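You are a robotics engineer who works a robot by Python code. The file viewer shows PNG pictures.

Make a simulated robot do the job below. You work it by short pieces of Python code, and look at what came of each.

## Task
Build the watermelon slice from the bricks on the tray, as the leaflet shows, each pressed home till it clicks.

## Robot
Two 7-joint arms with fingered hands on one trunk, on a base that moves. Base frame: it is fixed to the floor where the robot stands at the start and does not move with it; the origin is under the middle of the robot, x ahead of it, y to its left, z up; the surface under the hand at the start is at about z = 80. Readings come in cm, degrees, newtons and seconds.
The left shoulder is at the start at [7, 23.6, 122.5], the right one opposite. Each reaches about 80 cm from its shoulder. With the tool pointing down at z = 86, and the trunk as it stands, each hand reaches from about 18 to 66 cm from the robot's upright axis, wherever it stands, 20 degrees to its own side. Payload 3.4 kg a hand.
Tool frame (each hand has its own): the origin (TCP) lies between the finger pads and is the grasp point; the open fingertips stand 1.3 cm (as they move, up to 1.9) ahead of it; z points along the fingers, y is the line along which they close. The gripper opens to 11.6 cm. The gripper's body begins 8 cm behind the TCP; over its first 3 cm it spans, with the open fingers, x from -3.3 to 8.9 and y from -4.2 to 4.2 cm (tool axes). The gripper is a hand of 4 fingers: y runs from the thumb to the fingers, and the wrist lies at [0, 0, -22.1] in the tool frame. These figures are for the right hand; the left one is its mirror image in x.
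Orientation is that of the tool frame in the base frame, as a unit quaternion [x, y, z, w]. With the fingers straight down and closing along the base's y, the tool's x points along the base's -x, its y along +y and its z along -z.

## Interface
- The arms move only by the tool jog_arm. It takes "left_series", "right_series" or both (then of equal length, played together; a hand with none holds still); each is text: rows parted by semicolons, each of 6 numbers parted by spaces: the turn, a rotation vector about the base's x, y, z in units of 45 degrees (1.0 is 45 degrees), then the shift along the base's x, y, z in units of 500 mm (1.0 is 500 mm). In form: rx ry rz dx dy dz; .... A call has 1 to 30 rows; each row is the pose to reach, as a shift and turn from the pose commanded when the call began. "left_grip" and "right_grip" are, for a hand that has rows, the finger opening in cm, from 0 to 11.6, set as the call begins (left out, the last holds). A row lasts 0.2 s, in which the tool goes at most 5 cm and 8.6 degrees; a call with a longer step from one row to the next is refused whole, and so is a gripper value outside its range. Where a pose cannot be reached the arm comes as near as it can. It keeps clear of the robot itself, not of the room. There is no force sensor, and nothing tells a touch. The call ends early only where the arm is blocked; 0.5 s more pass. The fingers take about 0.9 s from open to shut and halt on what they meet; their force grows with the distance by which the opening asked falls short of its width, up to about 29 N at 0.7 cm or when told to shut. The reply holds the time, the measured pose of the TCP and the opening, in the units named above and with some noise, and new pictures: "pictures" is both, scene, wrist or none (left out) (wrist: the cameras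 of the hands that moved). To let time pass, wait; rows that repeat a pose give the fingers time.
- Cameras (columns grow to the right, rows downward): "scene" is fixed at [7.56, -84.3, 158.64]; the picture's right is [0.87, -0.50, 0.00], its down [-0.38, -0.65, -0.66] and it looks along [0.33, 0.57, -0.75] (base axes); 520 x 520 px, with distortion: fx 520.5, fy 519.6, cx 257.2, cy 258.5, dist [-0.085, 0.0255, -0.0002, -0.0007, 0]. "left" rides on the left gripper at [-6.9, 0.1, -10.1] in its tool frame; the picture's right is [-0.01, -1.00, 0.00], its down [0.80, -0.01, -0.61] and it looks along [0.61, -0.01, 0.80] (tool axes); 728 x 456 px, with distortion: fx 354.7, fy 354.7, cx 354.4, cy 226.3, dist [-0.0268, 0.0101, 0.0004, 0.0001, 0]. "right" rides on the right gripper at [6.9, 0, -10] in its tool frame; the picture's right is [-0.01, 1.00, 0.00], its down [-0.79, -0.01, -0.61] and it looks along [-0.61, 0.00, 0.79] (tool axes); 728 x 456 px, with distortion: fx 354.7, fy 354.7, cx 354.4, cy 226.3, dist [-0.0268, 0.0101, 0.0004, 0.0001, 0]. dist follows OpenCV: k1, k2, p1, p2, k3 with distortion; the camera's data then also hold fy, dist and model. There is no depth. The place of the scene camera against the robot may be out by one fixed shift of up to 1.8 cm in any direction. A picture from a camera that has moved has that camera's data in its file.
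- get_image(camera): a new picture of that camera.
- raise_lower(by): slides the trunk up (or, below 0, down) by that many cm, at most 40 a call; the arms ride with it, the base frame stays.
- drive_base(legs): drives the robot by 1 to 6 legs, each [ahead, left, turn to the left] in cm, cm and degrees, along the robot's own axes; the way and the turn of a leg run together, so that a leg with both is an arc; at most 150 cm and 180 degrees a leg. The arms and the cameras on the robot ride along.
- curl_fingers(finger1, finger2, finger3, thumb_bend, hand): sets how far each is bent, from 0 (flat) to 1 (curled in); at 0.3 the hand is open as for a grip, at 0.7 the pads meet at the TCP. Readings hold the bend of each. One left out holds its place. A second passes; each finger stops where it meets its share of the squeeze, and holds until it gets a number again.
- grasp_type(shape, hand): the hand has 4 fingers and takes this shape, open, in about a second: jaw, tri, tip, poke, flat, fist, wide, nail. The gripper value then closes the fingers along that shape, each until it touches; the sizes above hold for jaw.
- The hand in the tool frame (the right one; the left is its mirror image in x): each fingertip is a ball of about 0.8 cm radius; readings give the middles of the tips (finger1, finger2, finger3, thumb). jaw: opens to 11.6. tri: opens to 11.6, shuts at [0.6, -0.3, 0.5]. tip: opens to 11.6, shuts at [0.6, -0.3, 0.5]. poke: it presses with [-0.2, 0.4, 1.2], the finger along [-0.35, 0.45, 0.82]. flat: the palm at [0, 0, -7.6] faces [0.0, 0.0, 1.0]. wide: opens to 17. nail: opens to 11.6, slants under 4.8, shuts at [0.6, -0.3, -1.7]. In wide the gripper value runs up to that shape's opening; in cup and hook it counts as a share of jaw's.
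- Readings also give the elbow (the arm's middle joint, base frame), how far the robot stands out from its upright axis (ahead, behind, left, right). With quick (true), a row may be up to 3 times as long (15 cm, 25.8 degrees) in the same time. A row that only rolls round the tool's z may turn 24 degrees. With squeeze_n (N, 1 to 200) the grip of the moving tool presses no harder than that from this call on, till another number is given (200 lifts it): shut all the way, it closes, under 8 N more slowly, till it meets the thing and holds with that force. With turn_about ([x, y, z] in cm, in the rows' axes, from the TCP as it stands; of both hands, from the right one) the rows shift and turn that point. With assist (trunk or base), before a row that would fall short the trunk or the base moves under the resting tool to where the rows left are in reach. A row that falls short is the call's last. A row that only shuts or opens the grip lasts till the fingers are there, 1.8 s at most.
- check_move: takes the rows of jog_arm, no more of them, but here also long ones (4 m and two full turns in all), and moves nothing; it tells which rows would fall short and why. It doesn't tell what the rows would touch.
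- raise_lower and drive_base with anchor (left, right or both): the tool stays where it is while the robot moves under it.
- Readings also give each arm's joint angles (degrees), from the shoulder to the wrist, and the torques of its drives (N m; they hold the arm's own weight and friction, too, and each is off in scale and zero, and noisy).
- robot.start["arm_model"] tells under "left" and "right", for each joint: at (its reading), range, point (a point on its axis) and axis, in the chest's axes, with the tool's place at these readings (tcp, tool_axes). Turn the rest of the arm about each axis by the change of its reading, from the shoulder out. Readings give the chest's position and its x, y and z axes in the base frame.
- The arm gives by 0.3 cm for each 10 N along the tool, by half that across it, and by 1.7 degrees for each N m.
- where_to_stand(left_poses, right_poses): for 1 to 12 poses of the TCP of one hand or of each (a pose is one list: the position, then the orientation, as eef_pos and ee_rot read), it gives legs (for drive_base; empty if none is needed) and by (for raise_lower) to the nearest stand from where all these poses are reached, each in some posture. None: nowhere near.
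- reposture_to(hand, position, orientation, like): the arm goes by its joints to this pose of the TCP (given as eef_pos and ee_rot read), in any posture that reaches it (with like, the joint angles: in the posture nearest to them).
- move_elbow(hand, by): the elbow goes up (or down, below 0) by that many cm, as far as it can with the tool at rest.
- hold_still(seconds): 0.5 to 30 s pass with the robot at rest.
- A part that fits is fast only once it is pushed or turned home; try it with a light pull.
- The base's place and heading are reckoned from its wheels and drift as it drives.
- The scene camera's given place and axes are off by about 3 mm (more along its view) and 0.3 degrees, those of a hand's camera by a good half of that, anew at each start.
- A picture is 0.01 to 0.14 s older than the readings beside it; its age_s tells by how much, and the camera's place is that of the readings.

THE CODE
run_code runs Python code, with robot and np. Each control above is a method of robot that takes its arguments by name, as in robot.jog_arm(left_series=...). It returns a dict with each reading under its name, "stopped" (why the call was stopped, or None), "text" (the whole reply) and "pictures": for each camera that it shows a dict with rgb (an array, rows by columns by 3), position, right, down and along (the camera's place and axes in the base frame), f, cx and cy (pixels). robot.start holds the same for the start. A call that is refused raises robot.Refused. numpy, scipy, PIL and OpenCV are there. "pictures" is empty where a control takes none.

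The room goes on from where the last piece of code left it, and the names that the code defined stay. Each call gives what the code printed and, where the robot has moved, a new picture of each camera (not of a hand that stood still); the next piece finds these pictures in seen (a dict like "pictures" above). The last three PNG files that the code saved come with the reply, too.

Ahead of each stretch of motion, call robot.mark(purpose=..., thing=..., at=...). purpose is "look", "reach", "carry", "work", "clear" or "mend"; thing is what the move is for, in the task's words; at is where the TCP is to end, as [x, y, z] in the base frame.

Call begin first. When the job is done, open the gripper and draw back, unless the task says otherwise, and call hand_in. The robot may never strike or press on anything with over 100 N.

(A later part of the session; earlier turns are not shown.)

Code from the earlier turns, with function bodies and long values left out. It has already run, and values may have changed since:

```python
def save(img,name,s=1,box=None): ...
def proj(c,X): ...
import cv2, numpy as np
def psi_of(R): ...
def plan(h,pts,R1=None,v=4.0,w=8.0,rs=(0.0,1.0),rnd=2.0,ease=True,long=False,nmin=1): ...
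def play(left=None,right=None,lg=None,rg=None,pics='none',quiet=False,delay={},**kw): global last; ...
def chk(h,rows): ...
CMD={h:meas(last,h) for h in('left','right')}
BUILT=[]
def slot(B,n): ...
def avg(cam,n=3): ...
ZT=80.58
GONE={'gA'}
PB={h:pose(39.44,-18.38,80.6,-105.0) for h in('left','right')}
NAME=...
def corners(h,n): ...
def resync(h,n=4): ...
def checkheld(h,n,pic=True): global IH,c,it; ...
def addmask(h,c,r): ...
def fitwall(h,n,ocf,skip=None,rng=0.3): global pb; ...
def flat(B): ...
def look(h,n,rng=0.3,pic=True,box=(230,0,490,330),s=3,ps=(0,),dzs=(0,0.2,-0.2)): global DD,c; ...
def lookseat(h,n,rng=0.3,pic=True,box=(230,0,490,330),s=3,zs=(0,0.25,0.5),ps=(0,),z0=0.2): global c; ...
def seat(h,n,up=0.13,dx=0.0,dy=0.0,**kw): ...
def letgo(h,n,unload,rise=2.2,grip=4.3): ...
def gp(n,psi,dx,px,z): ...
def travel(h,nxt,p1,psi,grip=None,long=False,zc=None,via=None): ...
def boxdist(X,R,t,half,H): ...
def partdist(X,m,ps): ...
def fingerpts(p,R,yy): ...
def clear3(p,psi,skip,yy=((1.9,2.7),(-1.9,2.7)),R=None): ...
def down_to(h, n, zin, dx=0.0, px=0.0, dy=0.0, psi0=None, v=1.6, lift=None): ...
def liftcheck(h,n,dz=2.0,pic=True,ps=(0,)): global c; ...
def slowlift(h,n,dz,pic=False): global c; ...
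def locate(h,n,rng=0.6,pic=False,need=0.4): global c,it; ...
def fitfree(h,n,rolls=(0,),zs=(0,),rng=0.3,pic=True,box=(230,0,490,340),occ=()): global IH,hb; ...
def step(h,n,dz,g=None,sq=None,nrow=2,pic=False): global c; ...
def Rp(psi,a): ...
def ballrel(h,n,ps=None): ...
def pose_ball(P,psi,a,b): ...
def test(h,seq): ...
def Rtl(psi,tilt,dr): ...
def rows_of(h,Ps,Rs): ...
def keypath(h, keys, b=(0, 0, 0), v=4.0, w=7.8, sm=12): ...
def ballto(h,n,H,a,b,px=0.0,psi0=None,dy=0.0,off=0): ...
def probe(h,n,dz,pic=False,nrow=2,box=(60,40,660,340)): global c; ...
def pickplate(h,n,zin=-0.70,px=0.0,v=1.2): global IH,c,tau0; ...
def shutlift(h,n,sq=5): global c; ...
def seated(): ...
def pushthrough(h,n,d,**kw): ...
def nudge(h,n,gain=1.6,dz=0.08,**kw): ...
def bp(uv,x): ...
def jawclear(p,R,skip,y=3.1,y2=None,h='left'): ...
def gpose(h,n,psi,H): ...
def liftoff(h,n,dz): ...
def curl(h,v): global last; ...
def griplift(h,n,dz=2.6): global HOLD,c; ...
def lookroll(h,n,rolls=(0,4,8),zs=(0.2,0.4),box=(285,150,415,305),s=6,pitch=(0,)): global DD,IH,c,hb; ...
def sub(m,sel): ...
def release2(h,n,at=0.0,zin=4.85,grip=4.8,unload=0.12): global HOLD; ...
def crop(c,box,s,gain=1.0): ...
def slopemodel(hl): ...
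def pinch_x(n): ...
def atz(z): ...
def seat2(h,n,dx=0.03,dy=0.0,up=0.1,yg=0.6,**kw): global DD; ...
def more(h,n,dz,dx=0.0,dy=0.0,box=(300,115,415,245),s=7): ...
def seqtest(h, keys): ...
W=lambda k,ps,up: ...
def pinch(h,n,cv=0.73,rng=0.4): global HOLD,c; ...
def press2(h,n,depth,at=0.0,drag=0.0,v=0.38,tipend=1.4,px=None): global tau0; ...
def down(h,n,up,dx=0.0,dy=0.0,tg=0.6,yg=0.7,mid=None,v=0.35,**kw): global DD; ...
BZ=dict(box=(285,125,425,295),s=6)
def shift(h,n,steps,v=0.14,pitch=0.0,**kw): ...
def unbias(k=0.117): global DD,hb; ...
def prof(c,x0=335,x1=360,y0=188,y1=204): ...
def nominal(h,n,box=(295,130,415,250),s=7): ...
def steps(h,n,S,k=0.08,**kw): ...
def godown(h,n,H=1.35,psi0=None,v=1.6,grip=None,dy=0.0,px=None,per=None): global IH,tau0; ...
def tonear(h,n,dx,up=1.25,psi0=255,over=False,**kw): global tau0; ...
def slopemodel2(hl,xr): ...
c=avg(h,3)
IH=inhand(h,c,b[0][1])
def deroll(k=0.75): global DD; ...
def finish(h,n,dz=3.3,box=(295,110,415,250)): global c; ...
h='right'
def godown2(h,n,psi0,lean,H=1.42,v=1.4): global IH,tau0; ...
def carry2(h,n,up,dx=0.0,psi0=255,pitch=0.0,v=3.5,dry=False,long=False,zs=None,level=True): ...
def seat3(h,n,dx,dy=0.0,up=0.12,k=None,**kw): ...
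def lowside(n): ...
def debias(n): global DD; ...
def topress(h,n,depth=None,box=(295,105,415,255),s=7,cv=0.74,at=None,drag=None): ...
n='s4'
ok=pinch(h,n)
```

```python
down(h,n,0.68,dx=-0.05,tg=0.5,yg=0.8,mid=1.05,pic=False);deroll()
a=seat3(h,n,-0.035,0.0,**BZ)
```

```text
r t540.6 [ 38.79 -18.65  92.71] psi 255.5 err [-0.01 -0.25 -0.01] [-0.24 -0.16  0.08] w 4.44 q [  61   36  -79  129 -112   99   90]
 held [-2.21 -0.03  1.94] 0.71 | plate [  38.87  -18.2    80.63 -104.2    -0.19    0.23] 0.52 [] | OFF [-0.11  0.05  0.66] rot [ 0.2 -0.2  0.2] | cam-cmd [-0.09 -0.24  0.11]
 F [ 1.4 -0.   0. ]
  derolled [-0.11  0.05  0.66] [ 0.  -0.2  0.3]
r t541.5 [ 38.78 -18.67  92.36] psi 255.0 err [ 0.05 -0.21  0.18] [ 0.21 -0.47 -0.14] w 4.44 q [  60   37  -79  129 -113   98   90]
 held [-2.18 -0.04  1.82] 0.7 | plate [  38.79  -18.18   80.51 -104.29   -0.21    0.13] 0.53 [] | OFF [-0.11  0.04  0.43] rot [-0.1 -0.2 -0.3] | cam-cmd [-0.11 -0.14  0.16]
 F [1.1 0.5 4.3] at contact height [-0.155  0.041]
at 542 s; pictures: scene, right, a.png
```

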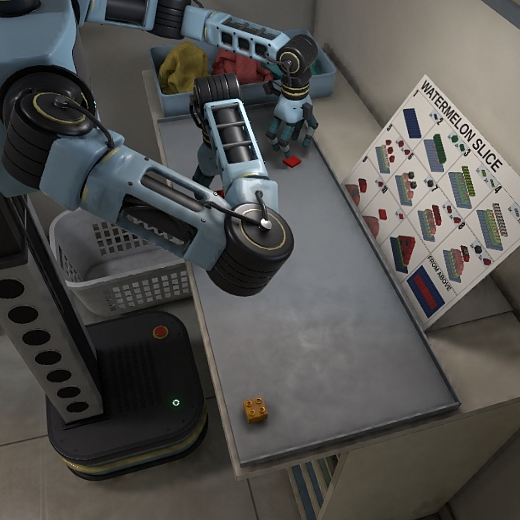

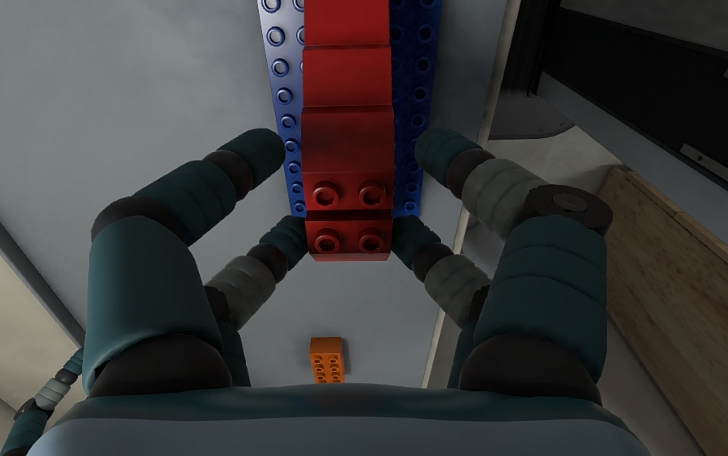

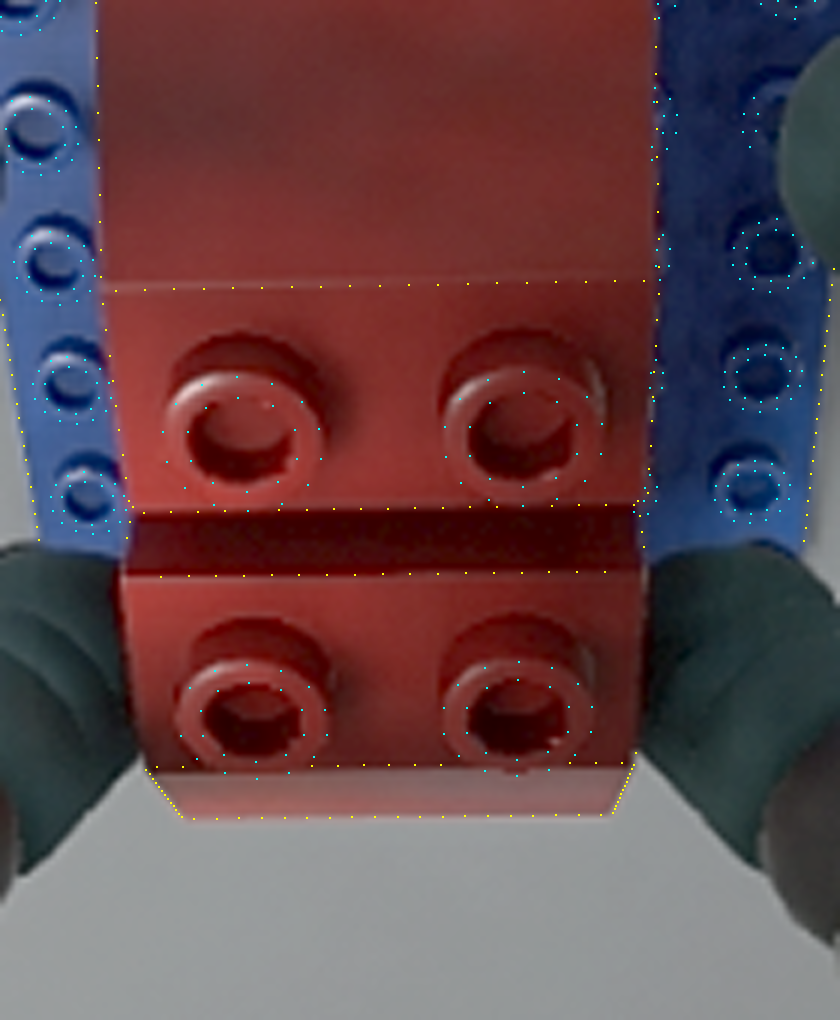

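```python
robot.mark(purpose='mend',thing=NAME[n],at=(CMD[h][0]+[0,0,0.3]).round(1).tolist())
steps(h,n,[(0,0,0.25),(0.06,-0.02,0.40),(0.13,-0.04,0.40),(0.13,-0.04,0.36)],k=0.0,**BZ)
```

```text
r t542.4 [ 38.83 -18.77  92.61] psi 255.0 err [ 0.17 -0.2   0.07] [ 0.05 -0.45 -0.14] w 4.44 q [  61   37  -79  129 -113   99   90]
 held [-2.2  -0.03  1.88] 0.69 | plate [  38.89  -18.26   80.53 -104.24   -0.21    0.28] 0.53 [] | OFF [0.02 0.06 0.57] rot [ 0.1 -0.1 -0.3] | cam-cmd [ 0.03 -0.25  0.02]
  unbiased [0.02 0.06 0.57] [ 0.1 -0.1 -0.3]
 F [ 1.6  0.2 -0.4]
at 542 s; pictures: scene, a.png
```

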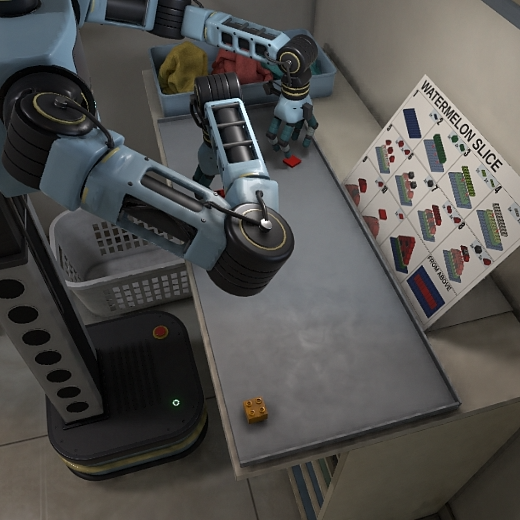

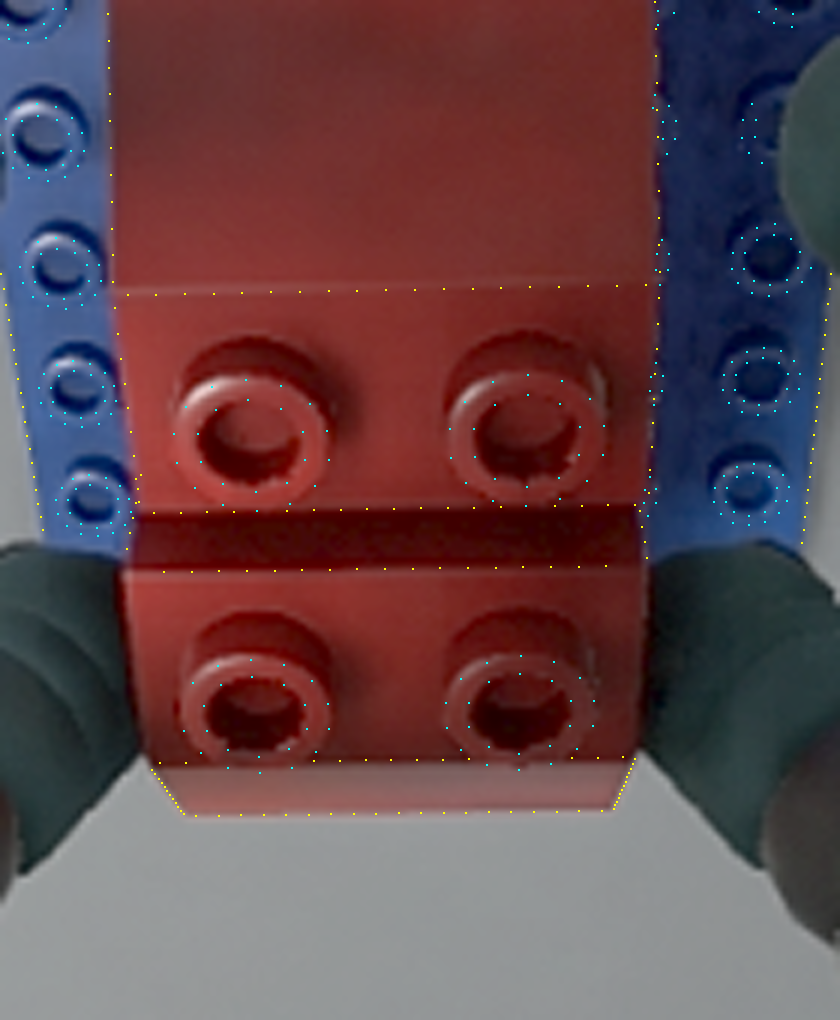

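```python
robot.mark(purpose='work',thing=NAME[n],at=(CMD[h][0]-[0,0,0.4]).round(1).tolist())
steps(h,n,[(0,-0.06,-0.02),(0,-0.07,-0.12),(0,-0.06,-0.27),(0,-0.06,-0.42)],k=0.0,**BZ);print(atz(0.36))
```

```text
r t543.5 [ 38.77 -18.71  92.22] psi 254.9 err [ 0.16 -0.15  0.1 ] [ 0.14 -0.38 -0.3 ] w 4.44 q [  60   37  -79  129 -114   98   90]
 held [-2.19 -0.04  1.77] 0.71 | plate [  38.92  -18.25   80.53 -104.26   -0.24    0.18] 0.52 [] | OFF [0.03 0.01 0.37] rot [ 0.   0.3 -0.2] | cam-cmd [ 0.06 -0.23  0.12]
  unbiased [0.03 0.01 0.37] [ 0.   0.3 -0.2]
 F [2.3 0.6 3.3]
[0.024 0.005]
at 544 s; pictures: scene, right, a.png
```

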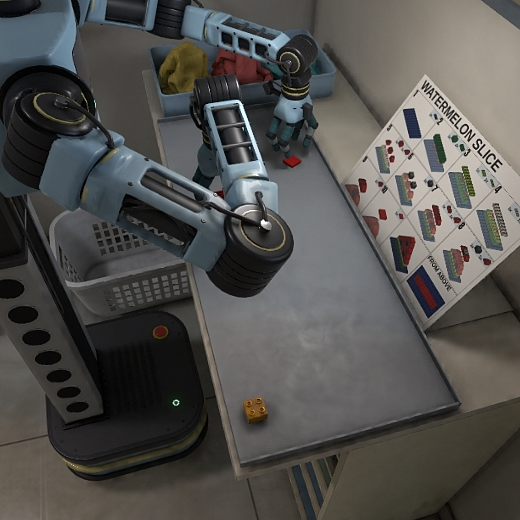

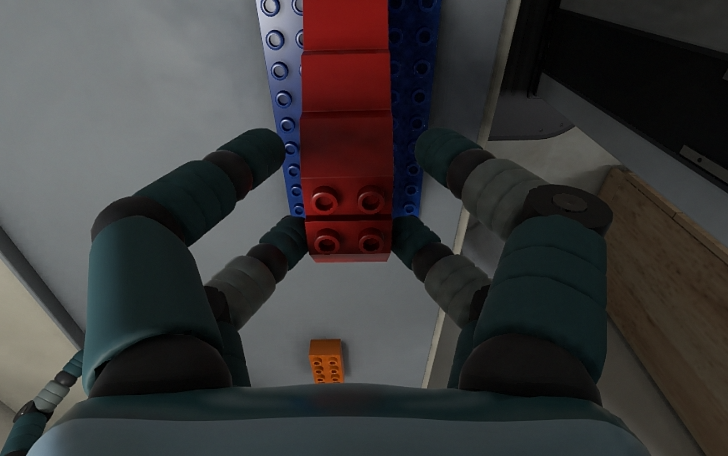

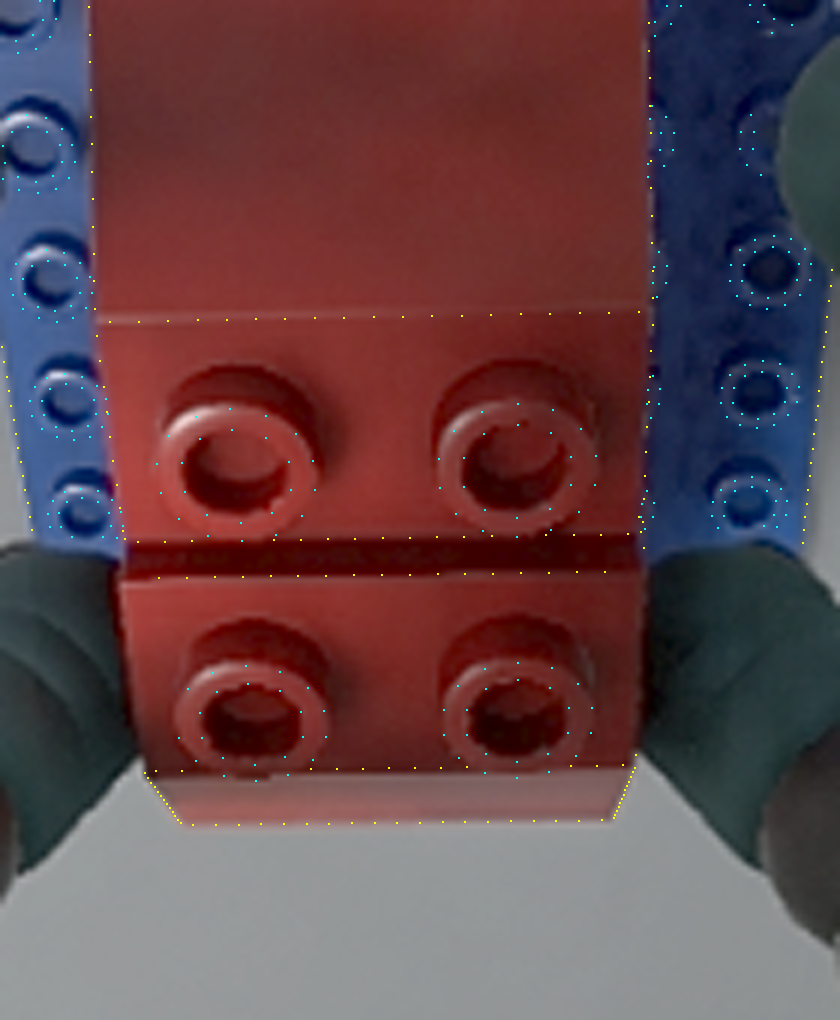

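```python
import inspect
topress(h,n,depth=1.25,at=0.5,drag=-0.08)
```

```text
r t546.2 [ 38.6  -18.86  95.3 ] psi 255.0 err [-0.02 -0.11  0.03] [-0.02 -0.16 -0.14] w 4.82 q [  63   36  -76  130 -108  102   91]
  curl 0.74 [[-1.95, 1.14, 0.35], [-1.88, -1.15, 0.31]] None
   0.72 [array([-0.1 , -0.01,  0.35]), array([-0.27,  2.47,  0.17])]
   0.72 [array([-0.1 , -0.01,  0.36]), array([-0.24,  2.48,  0.14])]
  in tool [-2.5  -0.1   4.77] plate 0.49 cam-cmd [-0.03 -0.19  0.12]
  before press [-0.07  -0.005]
r t549.4 [ 38.85 -18.79  93.72] psi 255.0 err [ 0.09 -0.09  1.05] [ 0.33 -0.61 -0.21] w 5.04 q [  62   37  -77  130 -111   99   90]
 F [ 1.4  0.3 26.9] [[-1.88, 0.58, 0.18], [-1.9, -0.6, 0.18]] None
   0.67 [array([-0.27, -0.05,  0.06]), array([-1.68,  5.55,  0.8 ])]
   0.66 [array([ 0.24, -0.02, -0.  ]), array([-0.61, -3.41,  0.37])]
   0.65 [array([ 0.24, -0.02,  0.01]), array([-0.57, -3.32,  0.31])]
  in tool [-2.56  0.18  3.55] plate 0.51 cam-cmd [-0.02 -0.21  1.13]
at 549 s; pictures: scene, right, a.png
```

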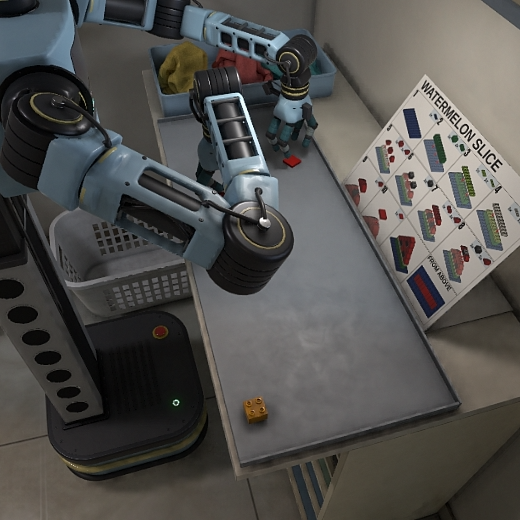

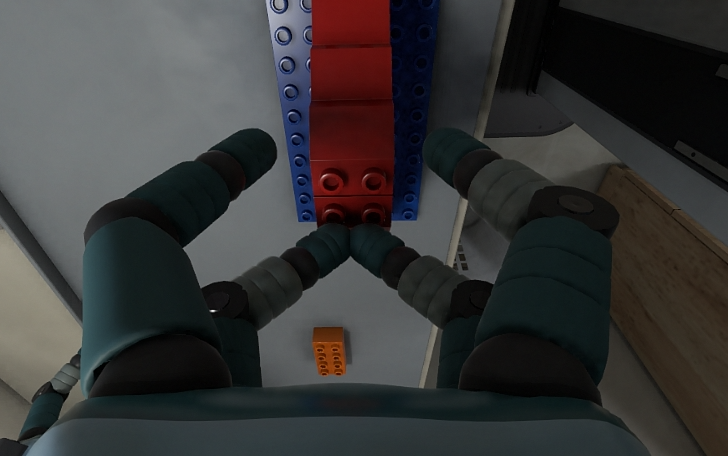

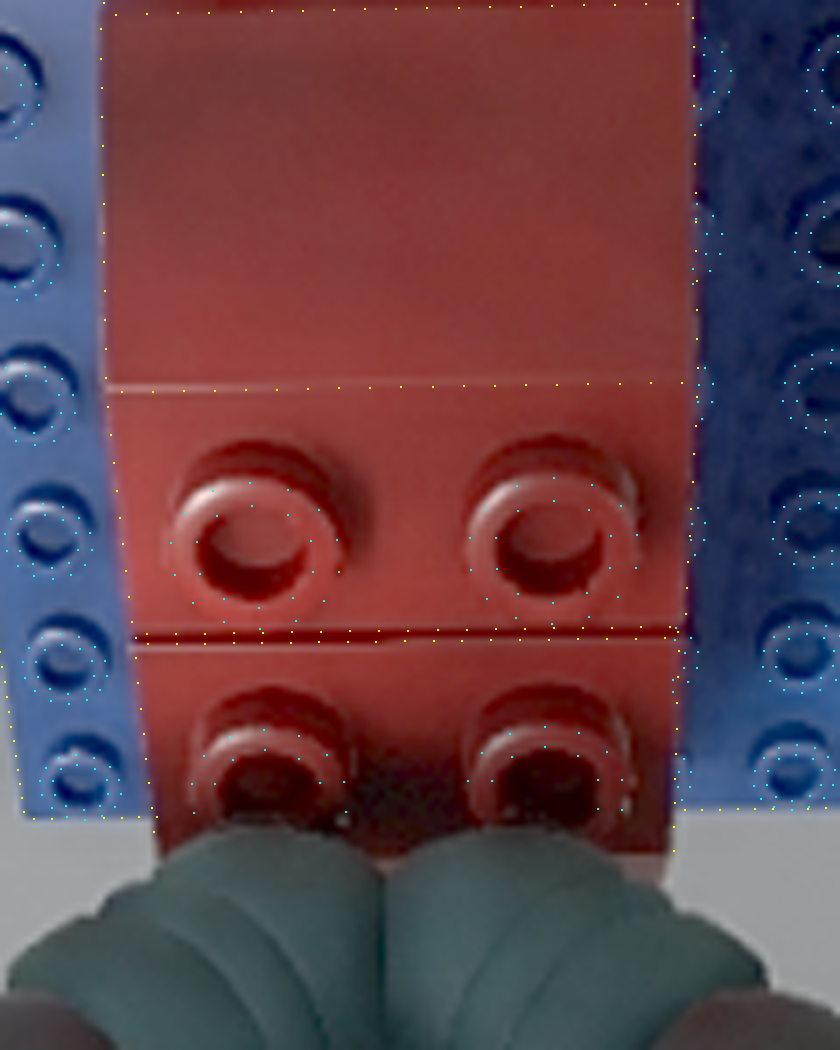

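```python
ok=finish(h,n,dz=3.6)
```

```text
 level fit [(0.6, array([-0.   ,  0.004,  0.1  ])), (0.61, array([0.   , 0.004, 0.099]))]
CHECK 0.5
at 551 s; pictures: scene, right, b.png
```

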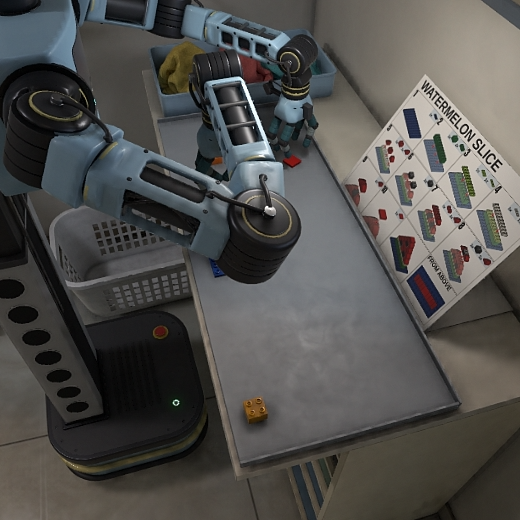

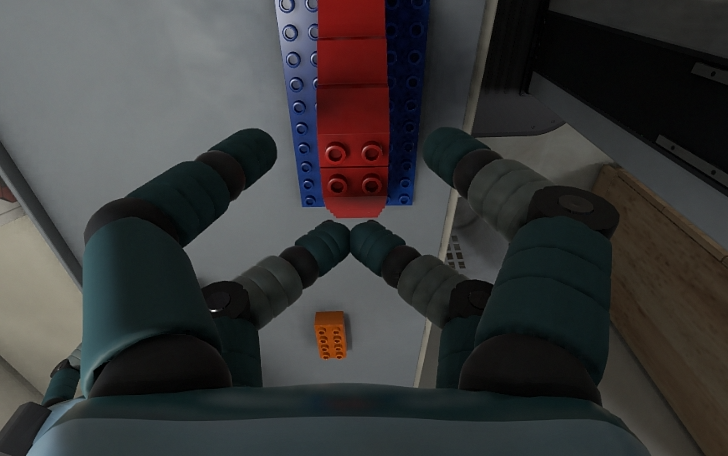

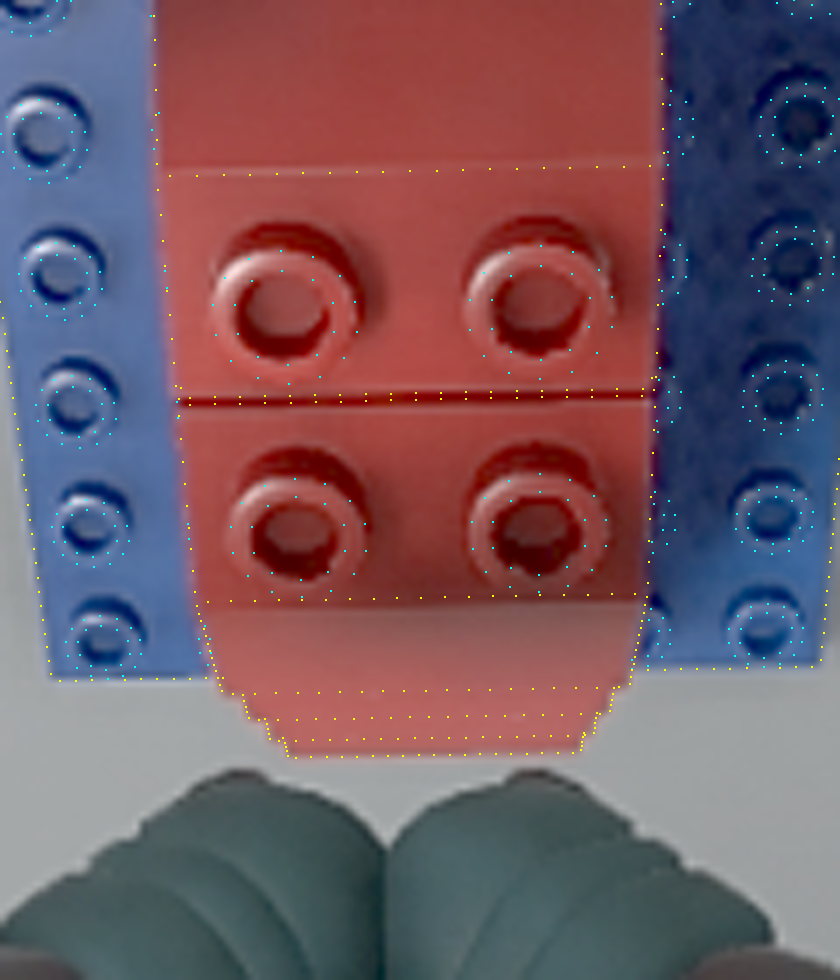

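```python
import cv2
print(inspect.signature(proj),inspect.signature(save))
def rectify(c,B,z,xr=(-2.2,2.2),yr=(-2,2),r=0.005,gain=2.2):
    xs=np.arange(xr[0],xr[1],r);ys=np.arange(yr[0],yr[1],r);X,Y=np.meshgrid(xs,ys)
    P=np.stack([X,Y,np.full_like(X,z)],-1).reshape(-1,3)@B[0].T+B[1]
    uv=proj(c,P).reshape(len(ys),len(xs),2).astype(np.float32)
    im=cv2.remap(c['rgb'].astype(np.float32),uv[...,0],uv[...,1],cv2.INTER_CUBIC)
    return np.clip(im*gain,0,255).astype(np.uint8),xs,ys
Rs,ts=slot(PB[h],'t');print((ts-PB[h][1])@PB[h][0])
B0=(PB[h][0],ts)
im,xs,ys=rectify(c,B0,0.45)
for sx in(-0.8,0.8):
    for sy in(-0.8,0.8):
        for rr in(0.47,0.31):
            for a in np.arange(0,360,10):
                cv2.circle(im,(int((sx+rr*np.cos(np.radians(a))-xs[0])/0.005),int((sy+rr*np.sin(np.radians(a))-ys[0])/0.005)),1,(0,255,255),-1)
save(im,'a.png')
im2,xs,ys=rectify(c,B0,0.0)
for x in(-1.59,-0.01,0.01,1.59): im2[::10,int((x-xs[0])/0.005)]=(255,255,0)
for y in(-1.59,1.59): im2[int((y-ys[0])/0.005),::10]=(255,255,0)
save(im2,'b.png')
```

```text
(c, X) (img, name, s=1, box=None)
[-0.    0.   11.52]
at 551 s; pictures: a.png, b.png
```

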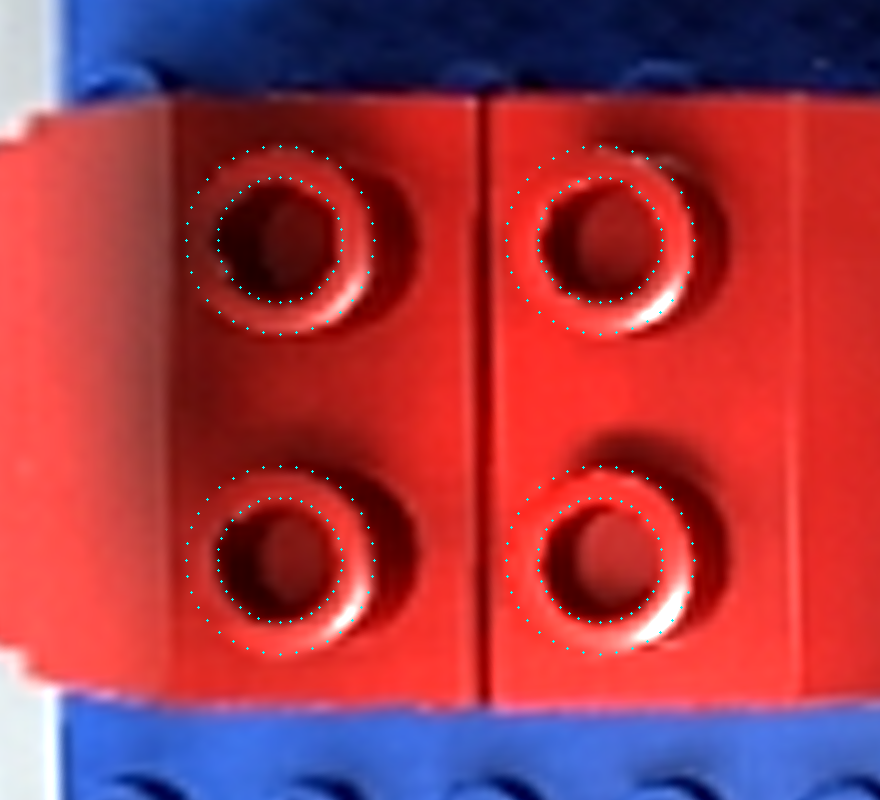

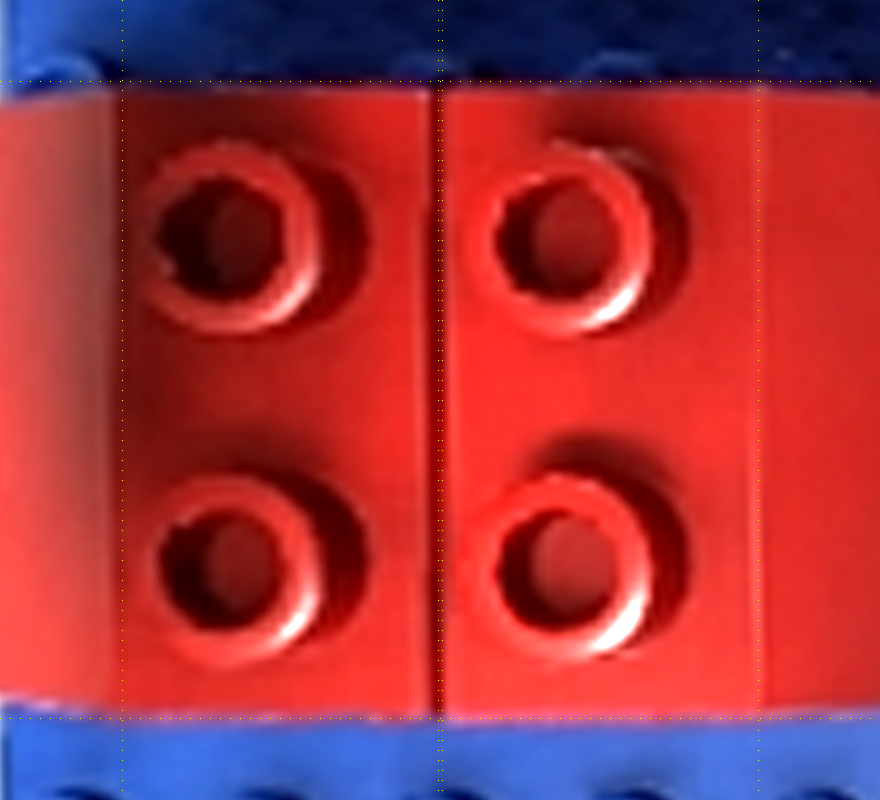

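```python
if 's4' not in BUILT: BUILT.append('s4')
GONE.add('s4')
print(BUILT,len(BUILT))
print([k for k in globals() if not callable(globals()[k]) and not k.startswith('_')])
p0,R0_=CMD['right'];ex=PB['right'][0][:,0];print(p0,ex)
ts=slot(PB['right'],'t')[1]
p1=np.r_[(ts+ex*16)[:2],97.0]
rows=plan('right',[p0+ex*3+[0,0,1.0],p1],v=3.5,rnd=2);t=chk('right',rows).split('\n')[0];print(t,len(rows),p1)
if 'every row' in t:
    robot.mark(purpose='clear',thing=NAME['s4'],at=p1.round(1).tolist())
    play(right=rows,rg=9.0)
    h='left';n='t'
    robot.mark(purpose='reach',thing=NAME[n],at=[64.3,-4.0,82.0])
    last=robot.grasp_type(shape='nail',hand='left');print(last['left_fingertips'],last['text'][:1500])
```

```text
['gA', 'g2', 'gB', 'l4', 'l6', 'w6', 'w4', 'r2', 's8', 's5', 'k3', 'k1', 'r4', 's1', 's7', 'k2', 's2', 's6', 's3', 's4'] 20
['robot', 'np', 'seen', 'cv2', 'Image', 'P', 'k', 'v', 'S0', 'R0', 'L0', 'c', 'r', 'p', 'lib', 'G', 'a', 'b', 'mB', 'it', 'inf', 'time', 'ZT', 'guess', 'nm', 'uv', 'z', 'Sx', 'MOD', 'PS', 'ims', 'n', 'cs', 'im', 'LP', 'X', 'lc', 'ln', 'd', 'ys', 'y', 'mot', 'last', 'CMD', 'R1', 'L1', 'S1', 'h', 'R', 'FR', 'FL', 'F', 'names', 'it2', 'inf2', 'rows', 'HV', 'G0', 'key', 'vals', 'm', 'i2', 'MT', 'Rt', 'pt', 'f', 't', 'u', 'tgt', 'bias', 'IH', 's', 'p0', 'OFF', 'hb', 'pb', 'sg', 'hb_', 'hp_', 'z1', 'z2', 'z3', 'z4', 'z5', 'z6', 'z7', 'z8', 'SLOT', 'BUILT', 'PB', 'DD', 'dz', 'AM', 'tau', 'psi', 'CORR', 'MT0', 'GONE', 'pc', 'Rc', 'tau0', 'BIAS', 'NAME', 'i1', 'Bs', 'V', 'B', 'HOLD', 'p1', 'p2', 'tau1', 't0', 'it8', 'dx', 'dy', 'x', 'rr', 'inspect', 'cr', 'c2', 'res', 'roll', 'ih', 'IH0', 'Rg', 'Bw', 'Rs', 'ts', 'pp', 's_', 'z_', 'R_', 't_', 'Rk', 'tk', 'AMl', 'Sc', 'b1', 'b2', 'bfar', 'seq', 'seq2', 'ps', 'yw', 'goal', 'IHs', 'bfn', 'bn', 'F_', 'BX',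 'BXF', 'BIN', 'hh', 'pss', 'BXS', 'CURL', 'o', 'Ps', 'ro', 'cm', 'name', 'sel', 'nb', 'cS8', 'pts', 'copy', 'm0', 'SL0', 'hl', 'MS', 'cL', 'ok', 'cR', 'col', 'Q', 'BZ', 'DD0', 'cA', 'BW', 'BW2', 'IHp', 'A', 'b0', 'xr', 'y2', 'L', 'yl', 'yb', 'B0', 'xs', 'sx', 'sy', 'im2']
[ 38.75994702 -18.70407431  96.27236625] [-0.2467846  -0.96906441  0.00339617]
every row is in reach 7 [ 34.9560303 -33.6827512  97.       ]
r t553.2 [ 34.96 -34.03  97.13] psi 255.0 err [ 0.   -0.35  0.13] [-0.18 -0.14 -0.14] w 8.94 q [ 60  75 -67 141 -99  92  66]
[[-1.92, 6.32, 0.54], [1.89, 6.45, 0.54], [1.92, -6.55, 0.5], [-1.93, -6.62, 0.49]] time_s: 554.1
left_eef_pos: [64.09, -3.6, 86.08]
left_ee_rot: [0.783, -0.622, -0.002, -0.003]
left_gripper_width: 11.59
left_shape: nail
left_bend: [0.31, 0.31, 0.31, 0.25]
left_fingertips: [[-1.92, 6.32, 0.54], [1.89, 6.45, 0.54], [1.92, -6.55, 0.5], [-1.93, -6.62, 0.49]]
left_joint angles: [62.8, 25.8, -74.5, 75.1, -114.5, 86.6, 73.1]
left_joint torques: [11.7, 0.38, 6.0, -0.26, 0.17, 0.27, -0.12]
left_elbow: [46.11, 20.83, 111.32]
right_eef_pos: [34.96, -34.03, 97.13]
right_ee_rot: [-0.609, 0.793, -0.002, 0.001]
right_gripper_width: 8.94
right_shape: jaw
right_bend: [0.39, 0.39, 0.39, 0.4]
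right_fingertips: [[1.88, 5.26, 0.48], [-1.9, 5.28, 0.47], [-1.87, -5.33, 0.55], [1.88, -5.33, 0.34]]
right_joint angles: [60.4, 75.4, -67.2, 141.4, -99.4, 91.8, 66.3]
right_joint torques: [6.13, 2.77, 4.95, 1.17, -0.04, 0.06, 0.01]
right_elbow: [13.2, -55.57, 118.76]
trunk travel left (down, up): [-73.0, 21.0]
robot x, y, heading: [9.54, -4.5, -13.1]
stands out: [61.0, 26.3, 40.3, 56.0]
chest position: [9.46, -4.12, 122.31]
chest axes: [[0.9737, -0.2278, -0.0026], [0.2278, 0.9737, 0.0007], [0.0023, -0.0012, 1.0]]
at 554 s; pictures: scene, right, left
```

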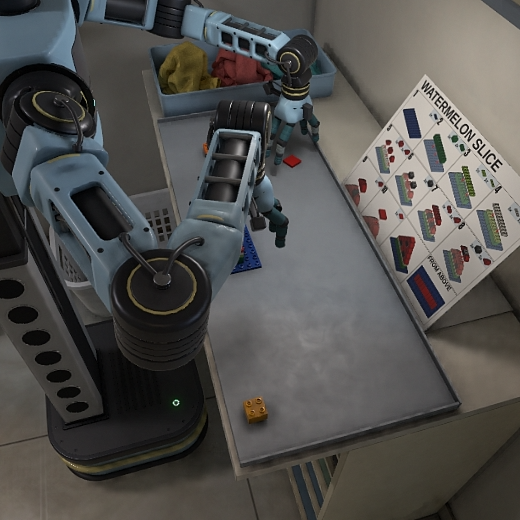

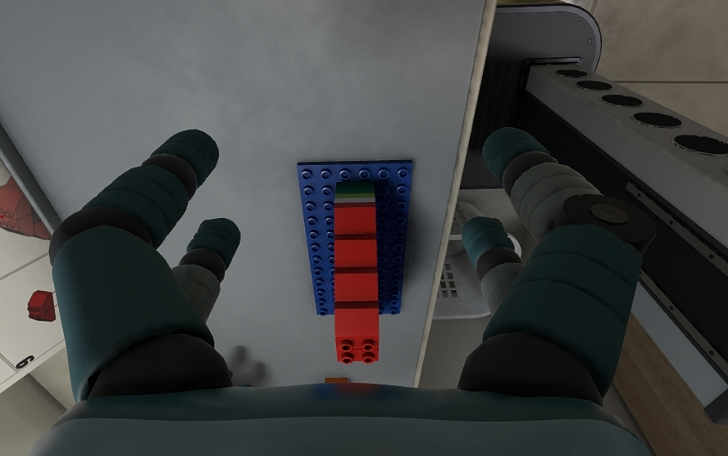

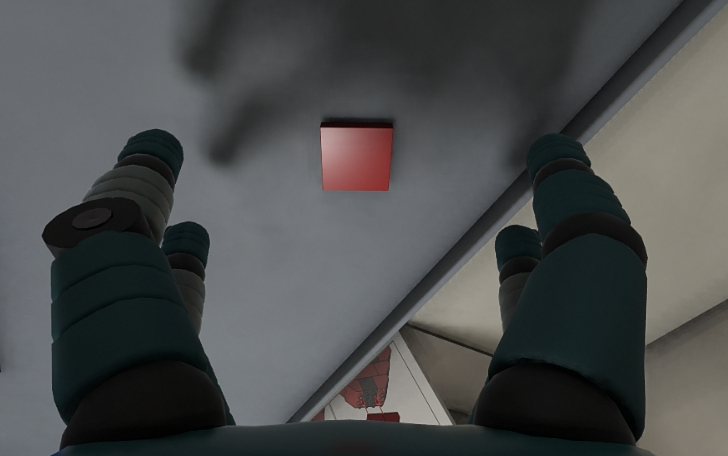

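```python
save(crop(c,(290,205,415,285),8,2.6),'a.png')
cl_=seen['left']
save(np.hstack([crop(cl_,(105,115,205,200),6,3.0),crop(cl_,(510,115,610,200),6,3.0)]),'b.png')
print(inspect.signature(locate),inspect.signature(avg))
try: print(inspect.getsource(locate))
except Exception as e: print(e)
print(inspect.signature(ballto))
print(robot.start['arm_model'].keys() if isinstance(robot.start['arm_model'],dict) else '')
```

```text
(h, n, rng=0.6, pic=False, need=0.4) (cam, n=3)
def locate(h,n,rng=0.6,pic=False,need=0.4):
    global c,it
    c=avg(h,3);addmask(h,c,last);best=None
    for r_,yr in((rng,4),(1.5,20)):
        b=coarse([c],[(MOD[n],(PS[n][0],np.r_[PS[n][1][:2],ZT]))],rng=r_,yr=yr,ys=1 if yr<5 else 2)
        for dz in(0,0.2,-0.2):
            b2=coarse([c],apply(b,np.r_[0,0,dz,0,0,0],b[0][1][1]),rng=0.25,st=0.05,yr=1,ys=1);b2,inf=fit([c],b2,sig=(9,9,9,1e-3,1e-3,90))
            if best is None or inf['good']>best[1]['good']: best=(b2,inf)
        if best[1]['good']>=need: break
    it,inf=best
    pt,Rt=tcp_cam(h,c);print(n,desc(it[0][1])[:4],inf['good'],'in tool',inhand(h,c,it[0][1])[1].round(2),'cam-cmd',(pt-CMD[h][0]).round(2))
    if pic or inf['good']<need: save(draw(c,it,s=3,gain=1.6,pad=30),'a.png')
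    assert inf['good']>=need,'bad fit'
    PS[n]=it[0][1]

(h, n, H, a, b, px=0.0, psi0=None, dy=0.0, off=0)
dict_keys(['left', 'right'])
at 554 s; pictures: a.png, b.png
```

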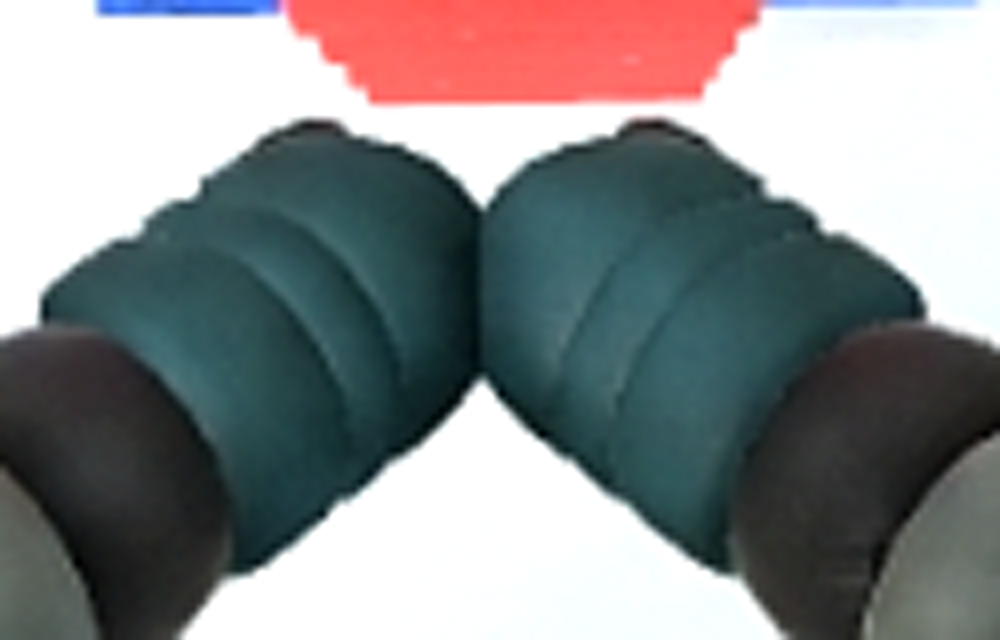

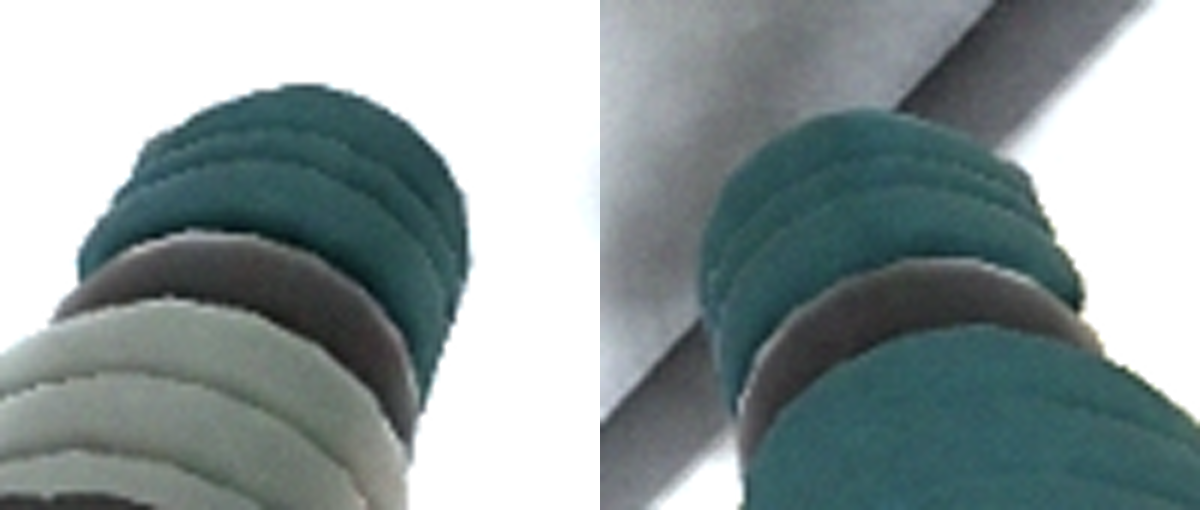

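```python
h='left';n='t';locate(h,n,need=0.3)
pc,Rc,tgt=ballto(h,n,1.9,0,(0,0,0),px=-1.9)
print(pc,CMD[h][0],psi_of(Rc))
robot.mark(purpose='reach',thing=NAME[n],at=tgt.round(1).tolist())
play(left=plan(h,[pc+[0,0,1.6],pc],Rc,v=1.0,rs=(0,0.6),rnd=0.8,nmin=5),lg=4.2)
print(last['left_fingertips'])
locate(h,n,need=0.3,pic=True);print(ballrel(h,n))
```

```text
t [64.2  -3.9  80.49 12.81] 0.94 in tool [ 0.64 -0.15  5.47] cam-cmd [-0.07  0.3  -0.04]
[63.84932986 -2.35353005 82.42496768] [63.99523384 -3.62885137 86.        ] 282.70659021851804
l t555.7 [63.88 -2.39 82.4 ] psi 282.8 err [ 0.03 -0.04 -0.02] [ 0.35 -0.35  0.05] w 4.38 q [  60   27  -76   74 -116   82   71]
[[-1.89, 2.57, -1.35], [1.82, 2.5, -1.41], [1.93, -2.44, -1.44], [-1.96, -2.54, -1.46]]
t [64.18 -3.95 80.59 12.67] 0.98 in tool [ 1.9  -0.05  1.97] cam-cmd [-0.15  0.25  0.13]
[[-2.65, 3.8, 3.29], [-2.58, 0.09, 3.36], [2.36, -0.02, 3.43], [2.46, 3.87, 3.44]]
at 556 s; pictures: scene, left, a.png
```

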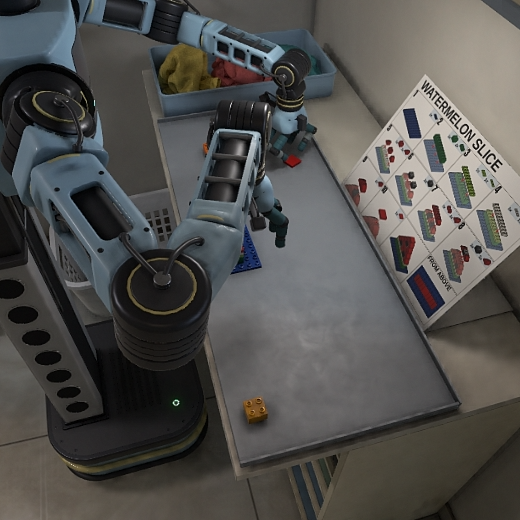

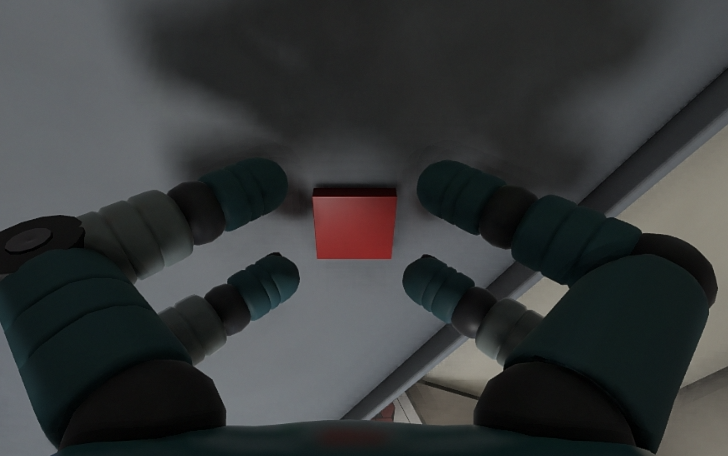

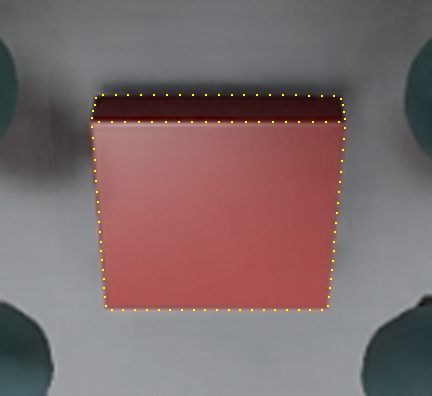

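```python
print(ZT)
pickplate(h,n,px=-1.9)
```

```text
80.58
l t556.7 [63.86 -2.38 80.17] psi 282.7 err [-0.06 -0.03  0.41] [ 0.52 -0.6  -0.01] w 4.07 q [  58   25  -77   69 -117   79   69]
t [64.13 -3.85 80.58 12.69] 0.92 in tool [ 1.91 -0.01 -0.38] cam-cmd [-0.22  0.36  0.44]
[[-2.6, 3.86, 1.19], [-2.74, -0.03, 1.18], [2.77, -0.04, 1.14], [2.7, 3.88, 1.18]] [0.6 1.2 8.8]
at 557 s; pictures: scene, left
```

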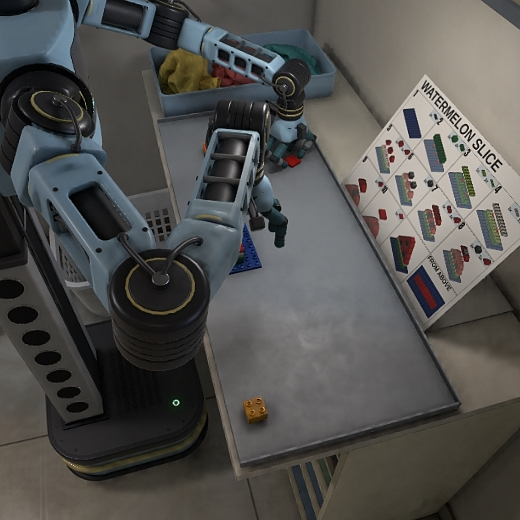

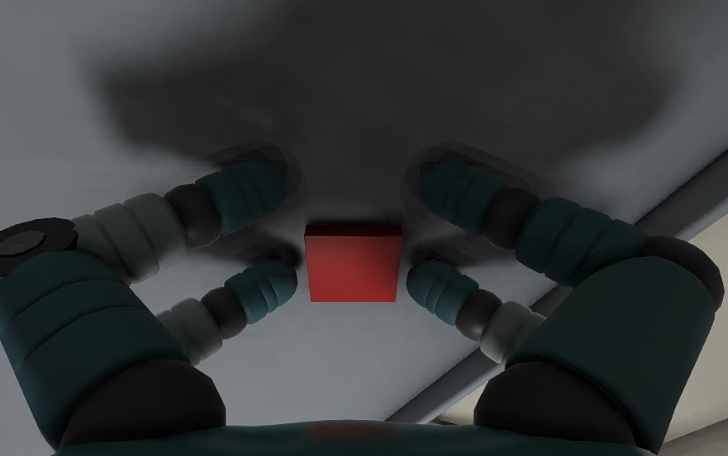

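```python
shutlift(h,n);HOLD=True
```

```text
l t557.5 [63.88 -2.49 80.03] psi 282.7 err [-0.04 -0.14  0.27] [ 0.5  -0.44 -0.01] w 2.49 q [  58   25  -77   69 -117   79   70]
[1.3 0.1 4.8] [[-1.91, 2.07, -1.72], [1.97, 2.13, -1.79], [1.88, -2.15, -1.73], [-1.92, -2.01, -1.71]]
l t558.9 [63.96 -2.35 81.83] psi 282.7 err [ 0.04 -0.    0.07] [ 0.12  0.01 -0.01] w 0.35 q [  59   26  -76   72 -116   81   70]
 free 1.0 [64.15 -3.9  80.57 12.8   0.32 -0.52] in tool [1.8  0.08 1.21] [179.6   0.1 -90.1] [[-1.82, 0.68, -1.73], [1.88, 1.73, -1.87], [1.91, -1.89, -1.78], [-1.83, -0.56, -1.72]]
[[-0.59, 3.6, 2.97], [-1.65, -0.1, 3.08], [1.97, -0.13, 2.99], [0.65, 3.61, 2.96]]
at 559 s; pictures: scene, left, a.png
```

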